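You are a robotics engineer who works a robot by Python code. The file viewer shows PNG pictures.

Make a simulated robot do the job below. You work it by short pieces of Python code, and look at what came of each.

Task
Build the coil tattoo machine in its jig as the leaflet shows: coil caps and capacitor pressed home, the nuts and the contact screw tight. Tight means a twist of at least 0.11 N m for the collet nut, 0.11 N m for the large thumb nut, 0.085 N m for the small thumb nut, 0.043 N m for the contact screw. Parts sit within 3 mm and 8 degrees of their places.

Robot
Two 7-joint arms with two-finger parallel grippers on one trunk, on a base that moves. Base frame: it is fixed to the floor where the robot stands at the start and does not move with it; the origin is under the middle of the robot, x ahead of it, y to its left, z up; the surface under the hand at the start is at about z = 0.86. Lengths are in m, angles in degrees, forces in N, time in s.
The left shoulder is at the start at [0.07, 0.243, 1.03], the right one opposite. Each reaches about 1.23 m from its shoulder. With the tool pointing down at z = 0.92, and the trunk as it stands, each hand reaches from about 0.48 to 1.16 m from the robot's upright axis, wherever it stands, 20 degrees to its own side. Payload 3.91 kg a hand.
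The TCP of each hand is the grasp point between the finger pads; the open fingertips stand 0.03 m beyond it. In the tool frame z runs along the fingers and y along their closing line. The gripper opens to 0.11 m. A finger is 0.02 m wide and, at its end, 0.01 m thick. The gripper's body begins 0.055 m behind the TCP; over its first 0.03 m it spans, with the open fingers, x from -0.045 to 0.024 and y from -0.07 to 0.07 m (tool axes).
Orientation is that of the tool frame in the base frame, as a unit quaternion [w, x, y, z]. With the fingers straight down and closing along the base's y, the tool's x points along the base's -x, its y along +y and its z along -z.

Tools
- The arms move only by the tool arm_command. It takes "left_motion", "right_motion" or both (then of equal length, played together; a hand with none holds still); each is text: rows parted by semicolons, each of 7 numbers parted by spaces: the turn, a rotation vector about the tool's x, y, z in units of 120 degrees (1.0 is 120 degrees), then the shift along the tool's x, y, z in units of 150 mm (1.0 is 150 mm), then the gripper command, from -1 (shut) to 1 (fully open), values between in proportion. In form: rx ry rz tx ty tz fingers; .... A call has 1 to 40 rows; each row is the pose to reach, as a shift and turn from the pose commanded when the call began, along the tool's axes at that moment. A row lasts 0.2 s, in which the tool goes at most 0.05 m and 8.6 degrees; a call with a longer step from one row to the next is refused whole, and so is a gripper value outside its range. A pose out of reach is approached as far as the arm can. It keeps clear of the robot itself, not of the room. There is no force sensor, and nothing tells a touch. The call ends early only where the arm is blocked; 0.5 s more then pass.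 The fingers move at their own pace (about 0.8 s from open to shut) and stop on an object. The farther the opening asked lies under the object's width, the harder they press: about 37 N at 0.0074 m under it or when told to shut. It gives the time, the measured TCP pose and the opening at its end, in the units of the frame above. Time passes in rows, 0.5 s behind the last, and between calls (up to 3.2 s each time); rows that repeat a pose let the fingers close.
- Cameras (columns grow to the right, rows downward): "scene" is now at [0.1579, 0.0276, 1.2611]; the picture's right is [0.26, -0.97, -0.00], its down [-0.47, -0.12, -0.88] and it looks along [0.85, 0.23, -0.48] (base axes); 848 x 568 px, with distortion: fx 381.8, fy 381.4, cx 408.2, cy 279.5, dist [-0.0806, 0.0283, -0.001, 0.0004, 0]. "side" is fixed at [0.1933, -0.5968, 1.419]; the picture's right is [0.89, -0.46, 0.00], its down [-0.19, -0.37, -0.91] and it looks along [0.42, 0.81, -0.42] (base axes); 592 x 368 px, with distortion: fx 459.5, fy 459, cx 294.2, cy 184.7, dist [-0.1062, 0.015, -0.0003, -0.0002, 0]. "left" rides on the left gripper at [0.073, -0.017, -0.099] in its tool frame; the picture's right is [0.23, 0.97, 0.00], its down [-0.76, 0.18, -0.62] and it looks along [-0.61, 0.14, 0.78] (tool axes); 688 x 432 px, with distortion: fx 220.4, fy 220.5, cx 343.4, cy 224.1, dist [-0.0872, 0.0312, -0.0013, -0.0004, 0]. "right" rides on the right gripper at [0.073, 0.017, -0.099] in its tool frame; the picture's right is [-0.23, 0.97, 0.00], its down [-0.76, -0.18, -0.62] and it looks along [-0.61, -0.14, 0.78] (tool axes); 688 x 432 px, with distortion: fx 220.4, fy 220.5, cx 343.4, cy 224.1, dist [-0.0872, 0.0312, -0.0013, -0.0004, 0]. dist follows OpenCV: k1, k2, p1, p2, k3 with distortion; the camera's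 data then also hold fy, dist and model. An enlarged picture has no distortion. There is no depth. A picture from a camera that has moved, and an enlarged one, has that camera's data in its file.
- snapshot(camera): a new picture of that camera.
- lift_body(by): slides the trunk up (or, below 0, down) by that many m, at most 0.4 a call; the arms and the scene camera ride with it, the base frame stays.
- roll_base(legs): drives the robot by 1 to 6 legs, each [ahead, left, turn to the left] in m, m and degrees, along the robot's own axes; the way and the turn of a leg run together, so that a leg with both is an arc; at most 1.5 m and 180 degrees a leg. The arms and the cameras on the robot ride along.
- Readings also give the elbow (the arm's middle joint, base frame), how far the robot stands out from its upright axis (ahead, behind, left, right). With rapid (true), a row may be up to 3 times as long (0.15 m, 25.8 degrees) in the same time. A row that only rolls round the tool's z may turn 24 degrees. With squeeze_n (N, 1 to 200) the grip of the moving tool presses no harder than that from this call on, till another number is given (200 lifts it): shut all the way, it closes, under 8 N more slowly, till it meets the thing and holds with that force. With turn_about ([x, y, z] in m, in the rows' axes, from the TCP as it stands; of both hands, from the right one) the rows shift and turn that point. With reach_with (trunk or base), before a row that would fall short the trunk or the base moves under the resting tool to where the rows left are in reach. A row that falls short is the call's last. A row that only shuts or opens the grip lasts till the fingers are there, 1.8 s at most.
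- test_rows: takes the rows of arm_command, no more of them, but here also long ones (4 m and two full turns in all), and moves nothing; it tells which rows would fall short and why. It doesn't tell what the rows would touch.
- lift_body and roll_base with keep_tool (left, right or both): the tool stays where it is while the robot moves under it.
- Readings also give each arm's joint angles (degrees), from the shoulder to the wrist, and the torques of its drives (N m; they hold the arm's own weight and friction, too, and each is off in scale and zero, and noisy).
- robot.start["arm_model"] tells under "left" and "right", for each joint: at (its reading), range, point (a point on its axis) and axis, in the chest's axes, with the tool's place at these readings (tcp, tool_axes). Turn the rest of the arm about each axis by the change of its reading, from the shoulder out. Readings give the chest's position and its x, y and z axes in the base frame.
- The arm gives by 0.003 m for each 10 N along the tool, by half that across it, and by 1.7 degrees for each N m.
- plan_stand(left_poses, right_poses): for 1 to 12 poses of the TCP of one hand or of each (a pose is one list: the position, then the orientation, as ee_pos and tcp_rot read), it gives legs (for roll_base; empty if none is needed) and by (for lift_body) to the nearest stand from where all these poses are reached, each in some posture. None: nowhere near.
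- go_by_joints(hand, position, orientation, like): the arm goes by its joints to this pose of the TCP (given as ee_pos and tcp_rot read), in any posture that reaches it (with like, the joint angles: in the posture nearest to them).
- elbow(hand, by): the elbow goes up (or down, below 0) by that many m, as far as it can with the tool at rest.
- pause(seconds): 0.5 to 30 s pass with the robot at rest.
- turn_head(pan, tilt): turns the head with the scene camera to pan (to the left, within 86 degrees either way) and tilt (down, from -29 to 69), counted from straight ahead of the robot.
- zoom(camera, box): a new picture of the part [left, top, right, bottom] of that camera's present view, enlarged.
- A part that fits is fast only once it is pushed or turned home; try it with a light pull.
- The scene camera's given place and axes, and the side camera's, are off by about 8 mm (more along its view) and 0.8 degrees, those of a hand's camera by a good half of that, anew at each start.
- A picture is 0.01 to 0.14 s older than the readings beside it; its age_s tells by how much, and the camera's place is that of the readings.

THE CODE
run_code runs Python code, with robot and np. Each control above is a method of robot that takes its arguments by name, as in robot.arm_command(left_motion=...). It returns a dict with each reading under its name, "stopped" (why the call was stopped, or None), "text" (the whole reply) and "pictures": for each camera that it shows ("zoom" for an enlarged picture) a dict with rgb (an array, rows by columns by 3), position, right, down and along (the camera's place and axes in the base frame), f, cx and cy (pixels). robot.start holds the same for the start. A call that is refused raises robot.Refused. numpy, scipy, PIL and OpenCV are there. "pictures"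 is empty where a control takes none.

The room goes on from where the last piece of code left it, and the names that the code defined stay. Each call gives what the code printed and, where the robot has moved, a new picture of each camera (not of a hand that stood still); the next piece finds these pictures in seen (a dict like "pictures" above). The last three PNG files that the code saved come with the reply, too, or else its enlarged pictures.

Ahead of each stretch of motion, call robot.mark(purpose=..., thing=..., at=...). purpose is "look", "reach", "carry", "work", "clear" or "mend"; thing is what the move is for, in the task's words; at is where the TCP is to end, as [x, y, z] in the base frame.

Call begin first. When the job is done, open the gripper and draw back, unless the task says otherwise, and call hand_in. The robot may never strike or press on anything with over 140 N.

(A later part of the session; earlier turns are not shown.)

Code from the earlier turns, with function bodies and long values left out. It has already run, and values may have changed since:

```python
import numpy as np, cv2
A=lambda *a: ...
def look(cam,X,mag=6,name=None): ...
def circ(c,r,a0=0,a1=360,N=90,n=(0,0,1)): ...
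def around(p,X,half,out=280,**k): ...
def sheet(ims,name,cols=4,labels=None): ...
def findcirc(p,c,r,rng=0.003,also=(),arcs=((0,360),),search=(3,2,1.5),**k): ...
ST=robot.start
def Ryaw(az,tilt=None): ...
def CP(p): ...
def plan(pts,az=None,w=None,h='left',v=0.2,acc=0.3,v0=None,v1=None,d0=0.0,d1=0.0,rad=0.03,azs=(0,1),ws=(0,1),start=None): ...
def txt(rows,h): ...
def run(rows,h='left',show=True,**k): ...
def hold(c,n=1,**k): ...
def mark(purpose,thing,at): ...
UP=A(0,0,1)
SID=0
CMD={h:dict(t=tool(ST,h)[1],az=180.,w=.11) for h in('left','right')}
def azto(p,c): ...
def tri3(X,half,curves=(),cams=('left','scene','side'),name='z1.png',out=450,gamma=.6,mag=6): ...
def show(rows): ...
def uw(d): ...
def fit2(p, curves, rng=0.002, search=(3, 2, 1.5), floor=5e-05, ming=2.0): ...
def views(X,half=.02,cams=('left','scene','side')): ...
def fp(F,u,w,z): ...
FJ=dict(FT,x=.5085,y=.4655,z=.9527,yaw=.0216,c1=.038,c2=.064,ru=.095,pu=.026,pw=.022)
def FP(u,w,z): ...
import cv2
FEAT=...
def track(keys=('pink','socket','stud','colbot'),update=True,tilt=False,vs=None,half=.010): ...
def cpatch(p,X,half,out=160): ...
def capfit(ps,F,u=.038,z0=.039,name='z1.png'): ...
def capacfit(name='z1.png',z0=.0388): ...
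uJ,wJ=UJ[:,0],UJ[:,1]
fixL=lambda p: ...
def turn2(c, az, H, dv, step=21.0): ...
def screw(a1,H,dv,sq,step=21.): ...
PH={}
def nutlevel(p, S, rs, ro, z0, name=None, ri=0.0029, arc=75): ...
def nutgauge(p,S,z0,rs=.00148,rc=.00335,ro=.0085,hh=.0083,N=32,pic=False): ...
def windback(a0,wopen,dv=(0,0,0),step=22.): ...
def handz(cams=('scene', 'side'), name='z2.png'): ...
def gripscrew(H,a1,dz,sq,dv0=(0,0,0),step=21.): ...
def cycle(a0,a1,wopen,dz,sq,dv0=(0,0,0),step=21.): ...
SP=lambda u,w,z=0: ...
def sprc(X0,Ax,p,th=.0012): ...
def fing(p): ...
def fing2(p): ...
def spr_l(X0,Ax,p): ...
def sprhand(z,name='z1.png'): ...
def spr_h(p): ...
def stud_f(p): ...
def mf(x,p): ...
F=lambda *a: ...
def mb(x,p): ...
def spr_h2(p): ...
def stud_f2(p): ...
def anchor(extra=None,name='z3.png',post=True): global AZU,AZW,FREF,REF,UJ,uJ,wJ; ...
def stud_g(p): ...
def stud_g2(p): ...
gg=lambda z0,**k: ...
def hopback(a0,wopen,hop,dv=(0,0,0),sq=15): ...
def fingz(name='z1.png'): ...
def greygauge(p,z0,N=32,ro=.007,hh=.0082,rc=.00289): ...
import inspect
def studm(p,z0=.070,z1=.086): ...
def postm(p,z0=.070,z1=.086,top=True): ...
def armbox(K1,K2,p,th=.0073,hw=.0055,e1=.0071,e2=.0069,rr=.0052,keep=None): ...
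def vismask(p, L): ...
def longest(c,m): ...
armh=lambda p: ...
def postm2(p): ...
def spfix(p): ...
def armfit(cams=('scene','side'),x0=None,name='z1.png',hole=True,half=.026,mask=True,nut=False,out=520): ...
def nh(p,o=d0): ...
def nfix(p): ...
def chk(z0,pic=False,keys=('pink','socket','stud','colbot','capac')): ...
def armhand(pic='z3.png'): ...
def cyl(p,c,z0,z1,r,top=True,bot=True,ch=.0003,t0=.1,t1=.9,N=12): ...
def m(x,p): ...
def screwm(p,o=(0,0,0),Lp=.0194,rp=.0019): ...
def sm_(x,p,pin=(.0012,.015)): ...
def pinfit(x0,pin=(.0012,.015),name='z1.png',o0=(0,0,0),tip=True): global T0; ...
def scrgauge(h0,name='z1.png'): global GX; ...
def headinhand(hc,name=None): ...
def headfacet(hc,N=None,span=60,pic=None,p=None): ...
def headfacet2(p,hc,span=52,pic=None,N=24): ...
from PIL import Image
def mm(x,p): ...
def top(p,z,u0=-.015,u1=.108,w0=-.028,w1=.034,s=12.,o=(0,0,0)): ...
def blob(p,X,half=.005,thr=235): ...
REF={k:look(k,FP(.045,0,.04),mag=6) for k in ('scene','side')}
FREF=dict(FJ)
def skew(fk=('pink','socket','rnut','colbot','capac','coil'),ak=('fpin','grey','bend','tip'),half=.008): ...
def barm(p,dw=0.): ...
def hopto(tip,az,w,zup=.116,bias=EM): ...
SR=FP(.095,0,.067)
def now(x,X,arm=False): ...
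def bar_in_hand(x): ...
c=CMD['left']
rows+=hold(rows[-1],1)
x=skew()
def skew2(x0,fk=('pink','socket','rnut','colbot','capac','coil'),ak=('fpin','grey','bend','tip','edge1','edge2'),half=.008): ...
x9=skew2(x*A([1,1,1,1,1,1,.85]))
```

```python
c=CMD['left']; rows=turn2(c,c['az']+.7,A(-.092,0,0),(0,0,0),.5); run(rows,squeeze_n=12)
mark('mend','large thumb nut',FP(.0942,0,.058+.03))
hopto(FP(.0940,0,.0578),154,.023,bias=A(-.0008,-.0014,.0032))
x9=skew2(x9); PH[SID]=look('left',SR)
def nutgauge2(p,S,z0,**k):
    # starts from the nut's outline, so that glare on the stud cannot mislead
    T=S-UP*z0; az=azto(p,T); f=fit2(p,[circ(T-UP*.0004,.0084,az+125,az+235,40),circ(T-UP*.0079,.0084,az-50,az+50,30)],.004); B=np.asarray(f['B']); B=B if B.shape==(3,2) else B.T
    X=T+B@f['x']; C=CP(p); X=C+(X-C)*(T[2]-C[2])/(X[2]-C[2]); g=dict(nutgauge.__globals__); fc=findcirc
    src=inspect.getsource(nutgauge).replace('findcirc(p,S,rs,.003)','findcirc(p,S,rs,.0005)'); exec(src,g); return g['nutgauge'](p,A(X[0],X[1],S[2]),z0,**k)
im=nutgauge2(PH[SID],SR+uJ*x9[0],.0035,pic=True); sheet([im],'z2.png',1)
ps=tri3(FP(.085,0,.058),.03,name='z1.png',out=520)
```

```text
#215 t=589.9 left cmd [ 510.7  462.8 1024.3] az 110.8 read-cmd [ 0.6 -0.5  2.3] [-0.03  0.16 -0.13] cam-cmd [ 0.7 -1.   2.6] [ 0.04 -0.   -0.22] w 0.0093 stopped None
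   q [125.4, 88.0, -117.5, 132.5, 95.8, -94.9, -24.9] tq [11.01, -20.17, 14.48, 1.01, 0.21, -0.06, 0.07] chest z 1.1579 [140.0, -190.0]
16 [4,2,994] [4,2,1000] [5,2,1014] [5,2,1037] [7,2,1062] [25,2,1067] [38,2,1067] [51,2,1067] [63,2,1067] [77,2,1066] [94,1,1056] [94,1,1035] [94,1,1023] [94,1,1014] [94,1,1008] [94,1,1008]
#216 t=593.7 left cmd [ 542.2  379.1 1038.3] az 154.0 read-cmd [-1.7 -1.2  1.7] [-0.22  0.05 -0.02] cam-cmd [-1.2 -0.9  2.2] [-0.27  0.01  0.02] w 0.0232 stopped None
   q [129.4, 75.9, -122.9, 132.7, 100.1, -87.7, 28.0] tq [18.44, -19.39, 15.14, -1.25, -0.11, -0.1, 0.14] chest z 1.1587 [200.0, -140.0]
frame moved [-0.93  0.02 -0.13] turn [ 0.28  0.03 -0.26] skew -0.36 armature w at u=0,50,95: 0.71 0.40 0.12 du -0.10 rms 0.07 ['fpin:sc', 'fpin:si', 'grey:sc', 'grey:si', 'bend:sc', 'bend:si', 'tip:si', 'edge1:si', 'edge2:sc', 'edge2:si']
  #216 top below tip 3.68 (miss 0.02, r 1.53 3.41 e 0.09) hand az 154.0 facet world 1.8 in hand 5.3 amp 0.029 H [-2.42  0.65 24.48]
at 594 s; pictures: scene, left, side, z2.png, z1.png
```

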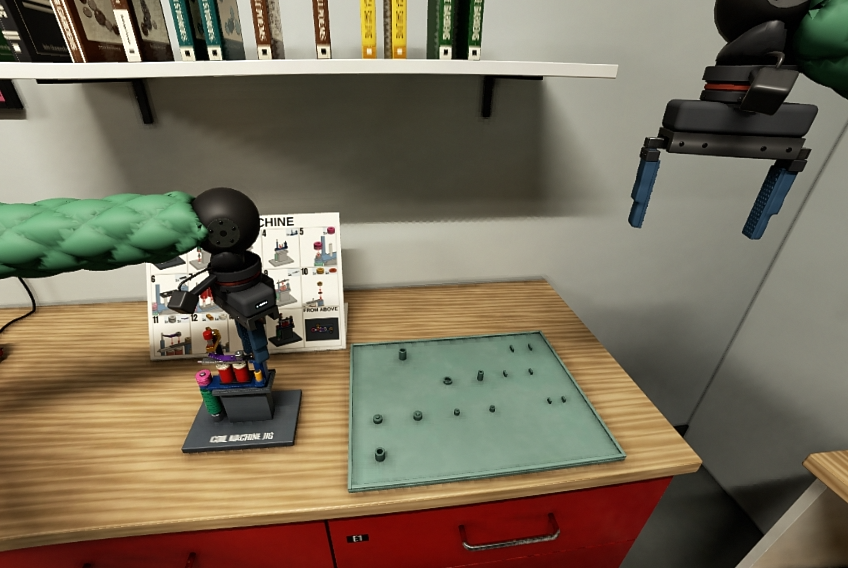

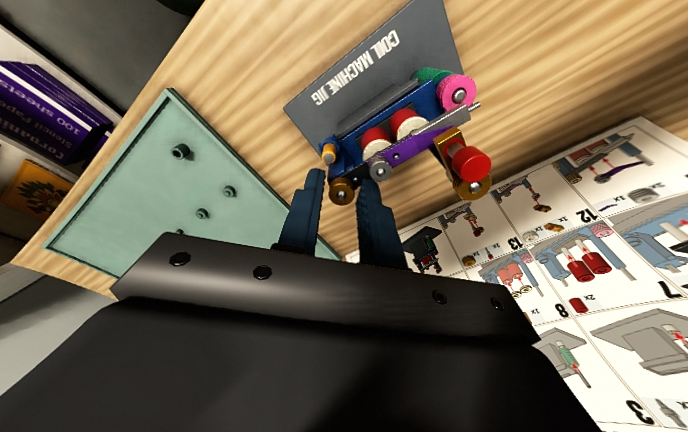

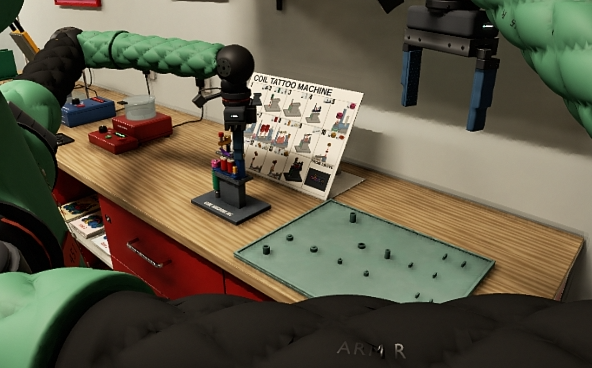

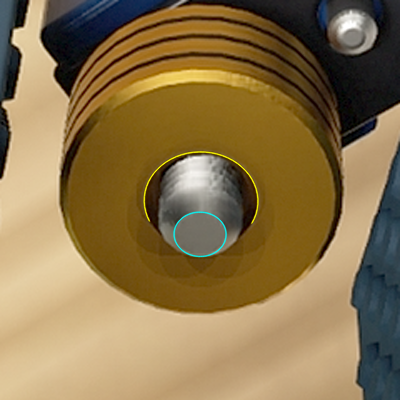

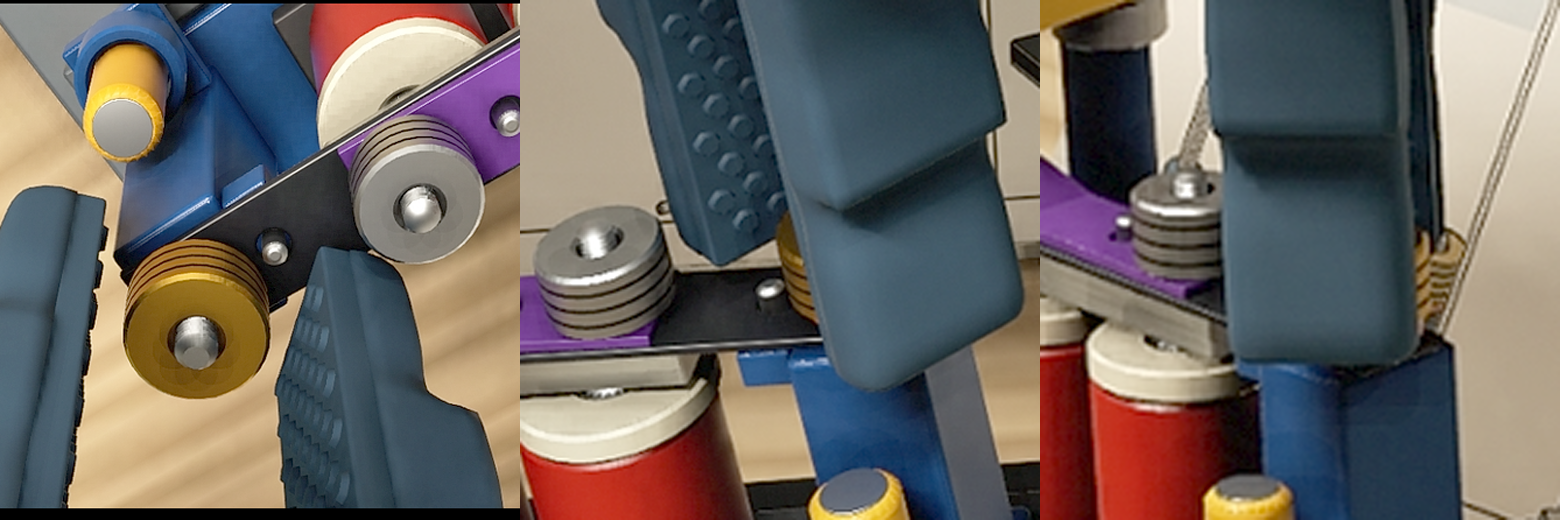

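```python
c=CMD['left']; t1=c['t']+Ryaw(c['az'])@A(-.0015,.00055,0)+UP*.0003
rows=hold(dict(c,t=t1),1); rows+=hold(rows[-1],1,w=0.0); rows+=turn2(rows[-1],80,(0,0),uJ*.0004-UP*.0001,12.); rows+=hold(rows[-1],1); run(rows,squeeze_n=32)
x9=skew2(x9); PH[SID]=look('left',SR); im=nutgauge2(PH[SID],SR+uJ*x9[0],.0036,pic=True); sheet([im],'z2.png',1)
ps=tri3(FP(.085,0,.058),.03,name='z1.png',out=520)
```

```text
#217 t=596.5 left cmd [ 543.9  378.6 1038.5] az 80.0 read-cmd [-2.9 -0.1  2.9] [-0.07  0.09  0.18] cam-cmd [-2.4 -0.7  1.5] [-0.07  0.03  0.05] w 0.0156 stopped None
   q [127.0, 76.0, -120.2, 132.5, 99.9, -88.6, -45.8] tq [17.16, -18.56, 14.94, -0.99, -0.09, 0.41, 0.21] chest z 1.1576 [120.0, -220.0]
frame moved [-1.21  0.01 -0.12] turn [-0.17  0.03 -0.39] skew -0.35 armature w at u=0,50,95: 0.64 0.33 0.05 du -0.03 rms 0.05 ['coil:sc', 'coil:si', 'fpin:sc', 'grey:sc', 'bend:sc', 'bend:si', 'tip:si', 'edge1:si', 'edge2:sc']
  #217 top below tip 3.68 (miss 0.00, r 1.49 3.41 e 0.12) hand az 80.0 facet world 3.0 in hand 1.8 amp 0.026 H [-1.13  0.04 24.68]
at 597 s; pictures: scene, left, side, z2.png, z1.png
```

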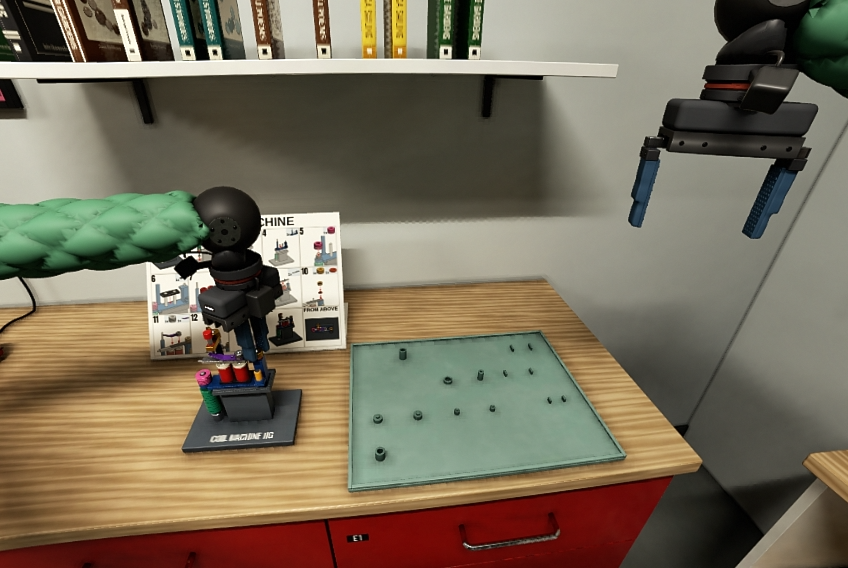

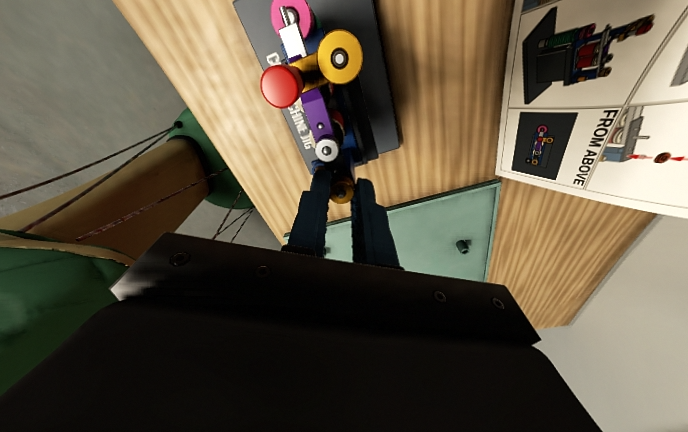

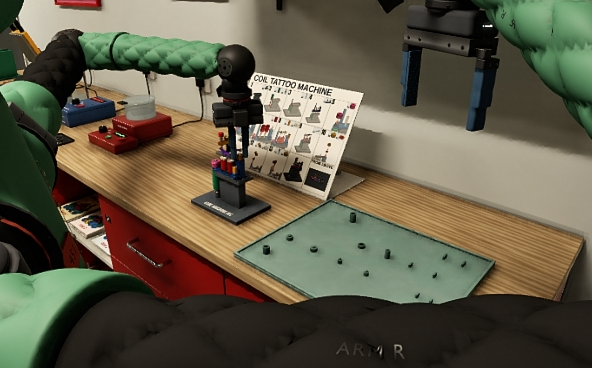

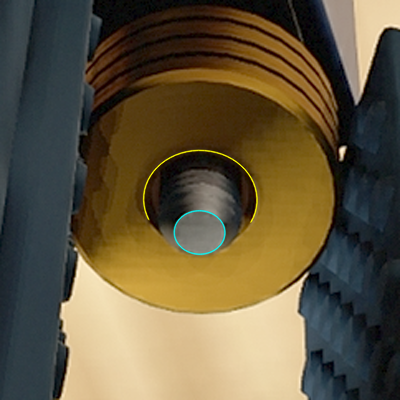

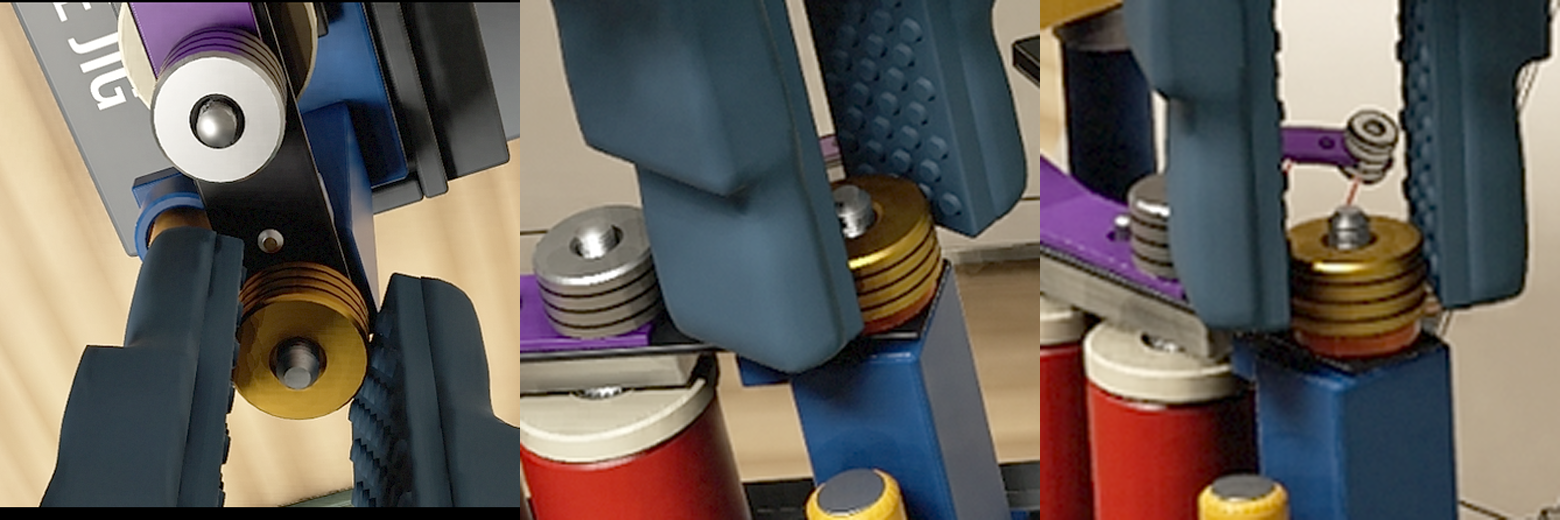

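```python
screw(64,A(-.0005,0,0),uJ*.0006,34,step=6)
x9=skew2(x9); PH[SID]=look('left',SR); im=nutgauge2(PH[SID],SR+uJ*x9[0],.0036,pic=True); sheet([im],'z2.png',1)
```

```text
#218 t=597.7 left cmd [ 544.3  378.  1038.5] az 64.0 read-cmd [-1.2  0.8  2.3] [-0.16  0.04 -0.09] cam-cmd [-0.7 -0.2  1.9] [-0.    0.13 -0.16] w 0.015 stopped None
   q [127.4, 75.8, -120.6, 132.4, 100.0, -88.4, -62.0] tq [17.52, -18.24, 14.78, -1.59, -0.28, 0.15, 0.22] chest z 1.1564 [110.0, -230.0]
frame moved [-0.69  0.25 -0.14] turn [ 0.34  0.07 -0.43] skew -0.39 armature w at u=0,50,95: 0.76 0.42 0.11 du -0.08 rms 0.08 ['coil:si', 'fpin:sc', 'fpin:si', 'grey:sc', 'bend:sc', 'bend:si', 'tip:si', 'edge1:si', 'edge2:sc']
  #218 top below tip 3.63 (miss 0.01, r 1.48 3.40 e 0.07) hand az 64.0 facet world 3.8 in hand 7.3 amp 0.026 H [-0.65  0.06 24.63]
at 598 s; pictures: scene, left, side, z2.png
```

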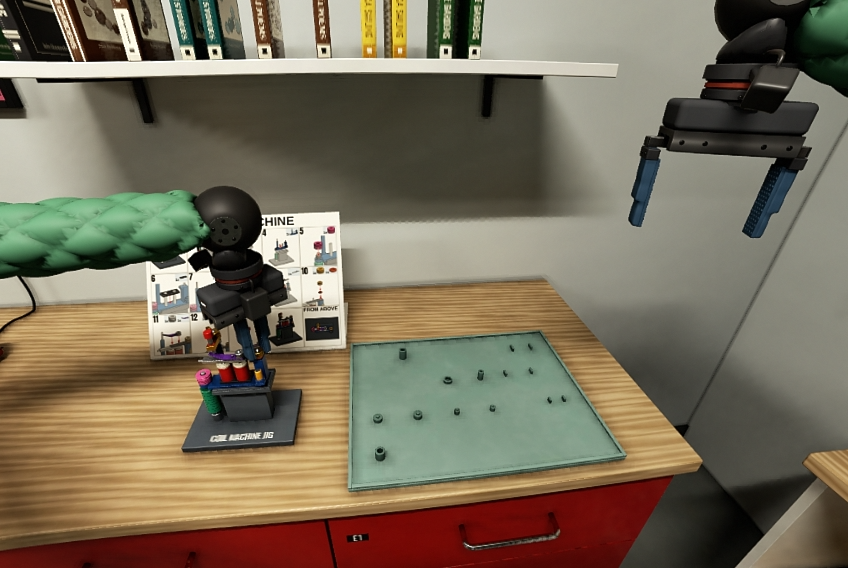

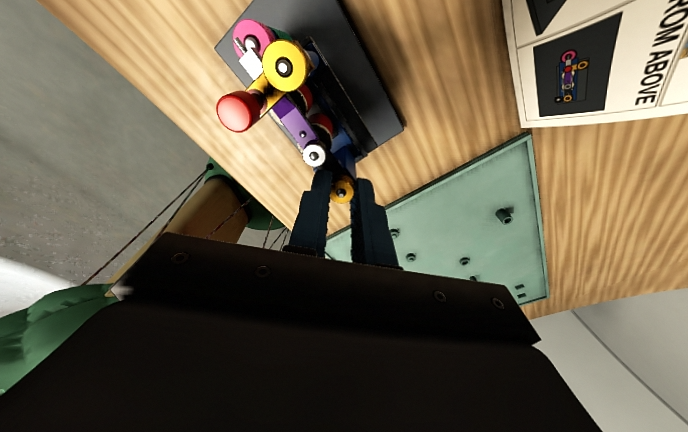

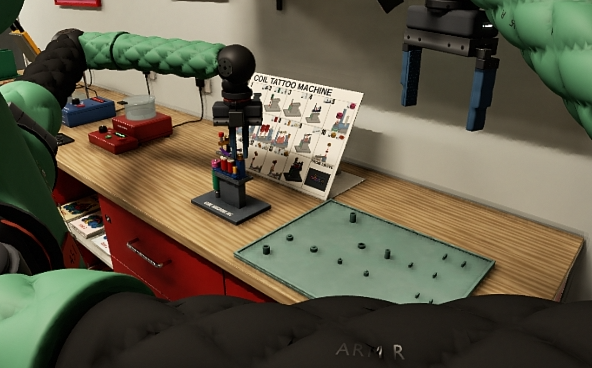

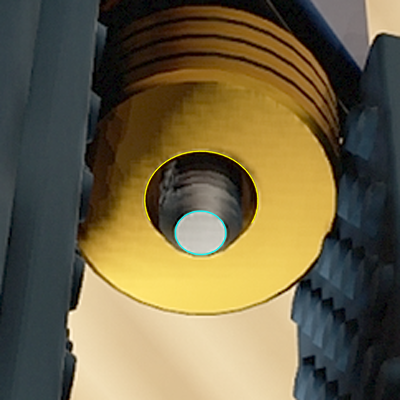

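```python
c=CMD['left']; t0=c['t']; t2=t0+A(-.045,.01,.17)
mark('clear','large thumb nut',t2)
rows=hold(c,1,w=.022); rows+=plan([t0+UP*.09,t2],start=rows[-1],az=50,w=.11,azs=(.4,1),ws=(.4,.95),v=.16,acc=.3,v0=.06,d0=.014,rad=.025); rows+=hold(rows[-1],1); show(rows)
t=robot.test_rows(left_motion=txt(rows,'left'))['text']; assert 'every row' in t,t
run(rows,squeeze_n=15); print(ST['left_elbow'])
x9=skew2(x9); x=track(('pink','socket','colbot','capac','coil'),update=True)
ps=list(views(FP(.05,0,.04),.03,('scene','side')).values())
capfit(ps,FJ,.038,name='z3.png'); capfit(ps,FJ,.064,name='z3.png'); capacfit('z3.png',z0=.0379)
xa,K1,K2=armfit(x0=[0,0,.0006,.002,0],nut=True,out=400,name='z3.png',mask=False)
vj={k:look(k,FP(.045,0,.02),mag=3.6) for k in ('scene','side')}
sheet([around(vj[k],FP(.045,0,.012),.105,800,gamma=.7) for k in vj],'z1.png',2)
pl=look('left',FP(.045,0,.05),6); Image.fromarray(top(pl,.0495)).save('z2.png'); print(uw(CP(pl)-FP(0,0,0)))
```

```text
11 [96,3,1008] [96,3,1014] [96,3,1026] [96,3,1047] [96,3,1077] [91,-3,1107] [84,-15,1135] [76,-26,1159] [72,-33,1174] [70,-35,1178] [70,-35,1178]
#219 t=600.4 left cmd [ 499.3  388.  1208.5] az 50.0 read-cmd [-2.  -3.5  3.5] [-0.1  -0.05  0.16] cam-cmd [-1.5 -2.4  1.9] [-0.17 -0.13  0.21] w 0.1098 stopped None
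   q [138.2, 76.5, -109.4, 130.5, 116.0, -103.5, -74.5] tq [16.09, -23.25, 14.05, -4.61, -0.02, -0.18, 0.22] chest z 1.158 [90.0, -250.0]
[0.1872, 0.7588, 1.2677]
frame moved [-0.52  0.21 -0.04] turn [ 0.43  0.02 -0.16] skew -0.46 armature w at u=0,50,95: 0.96 0.55 0.19 du -0.00 rms 0.08 ['coil:sc', 'coil:si', 'fpin:si', 'grey:sc', 'grey:si', 'bend:sc', 'bend:si', 'tip:si', 'edge1:si', 'edge2:sc', 'edge2:si']
frame moved (u,w,z) [-0.64  0.36 -0.07] turn (yaw,pitch,roll) [0.45] n 10 rms 0.08
  from ref [-0.65  0.36  0.  ] 0.45
cap [-0.17 -0.26 39.01] [(0.42, 0.78), (0.45, 0.91)]
cap [ 0.05 -0.11 39.  ] [(0.49, 0.78), (0.42, 0.93)]
capacitor top [-0.03  0.05 37.76] [(0.07, 1.0), (0.18, 1.0)]
arm K1 [0.59 1.1  0.46] K2 [1.28 1.12 0.38] yaw(ccw) 1.79 dip 0.21 [(0.22, 0.95), (0.27, 0.9)]
[ 23.2   18.99 357.78]
at 600 s; pictures: scene, left, side, z3.png, z1.png, z2.png
```

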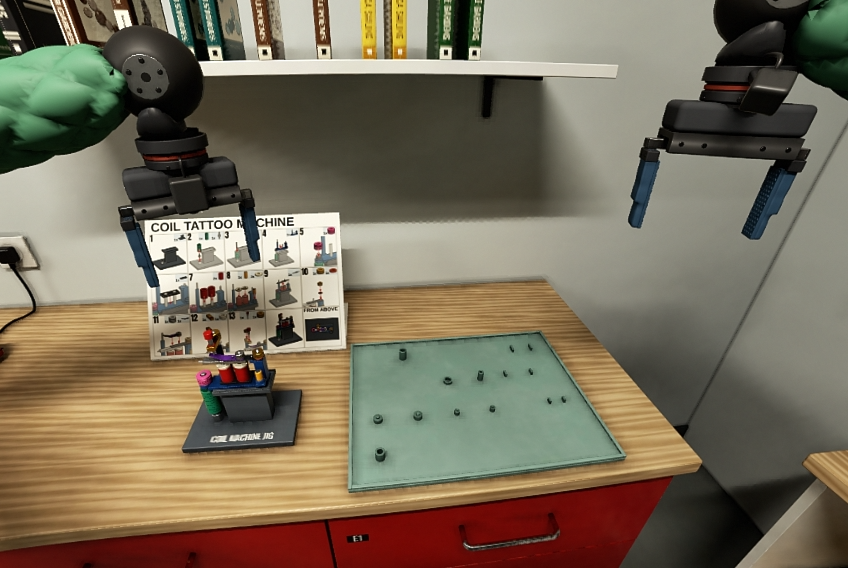

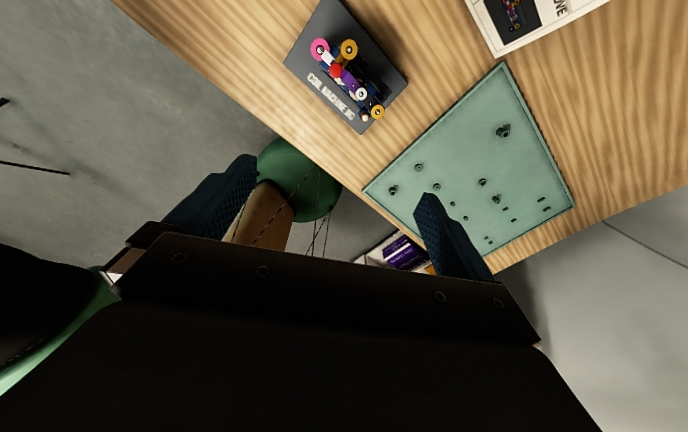

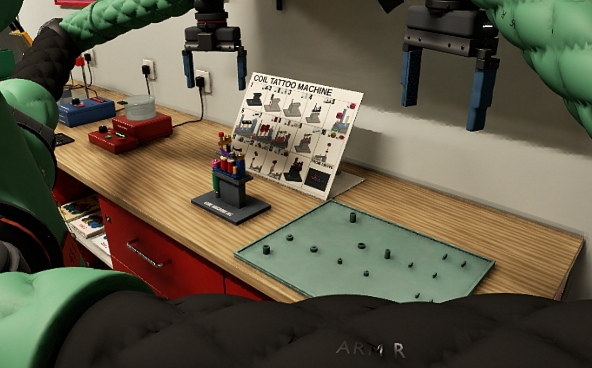

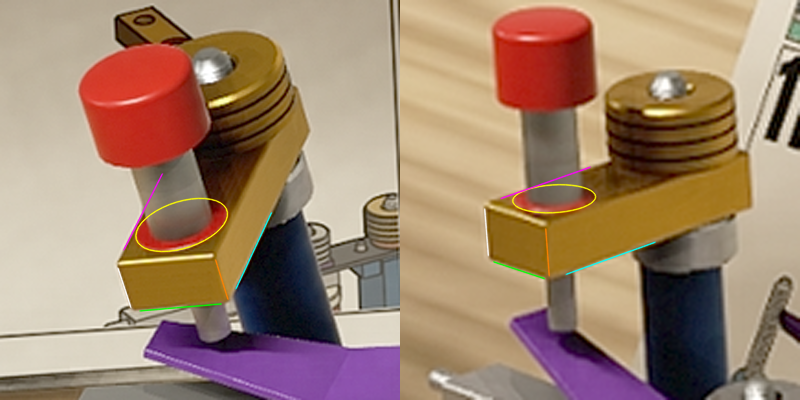

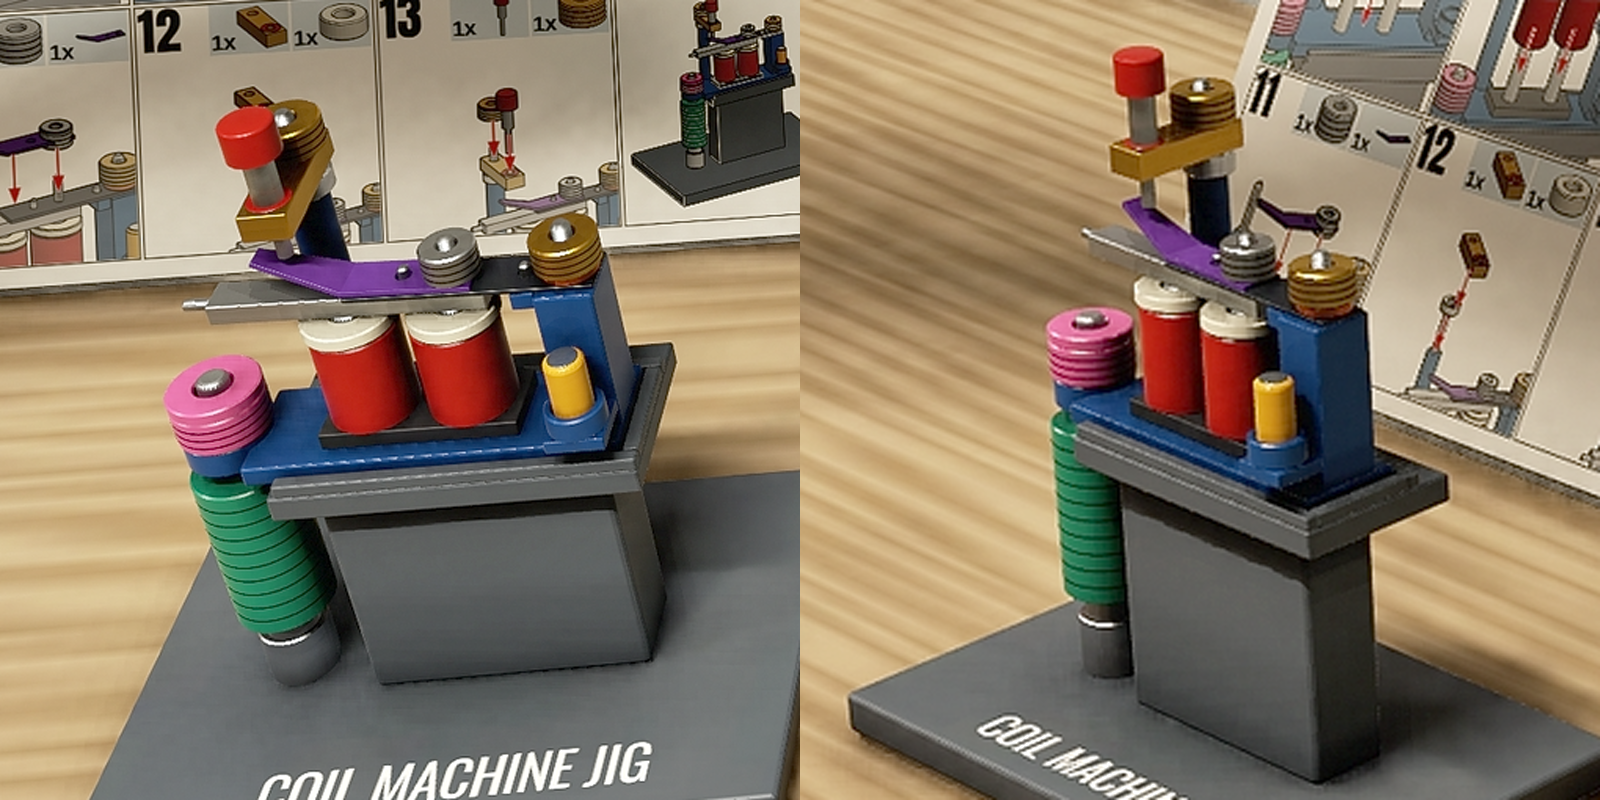

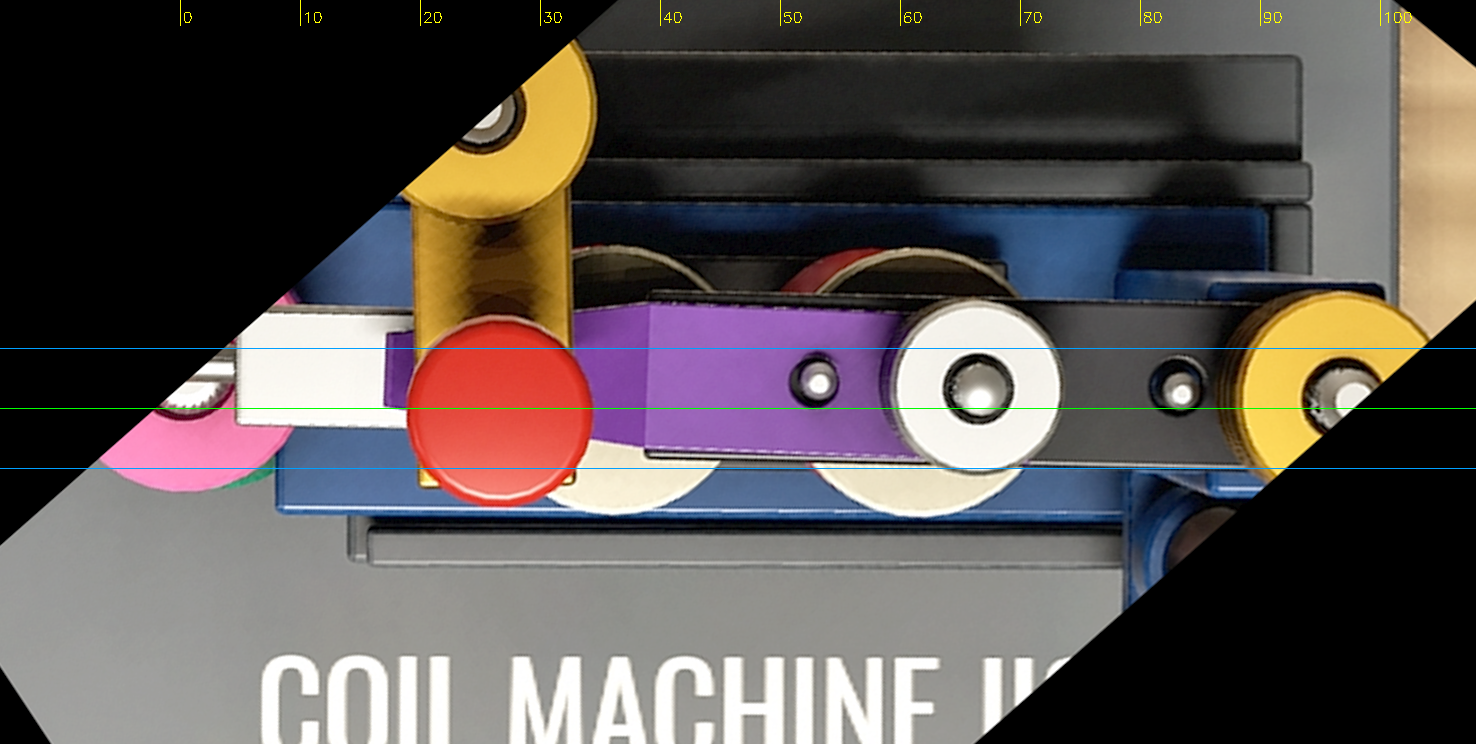

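Request:
hand_in()

```text
Handed in.
```

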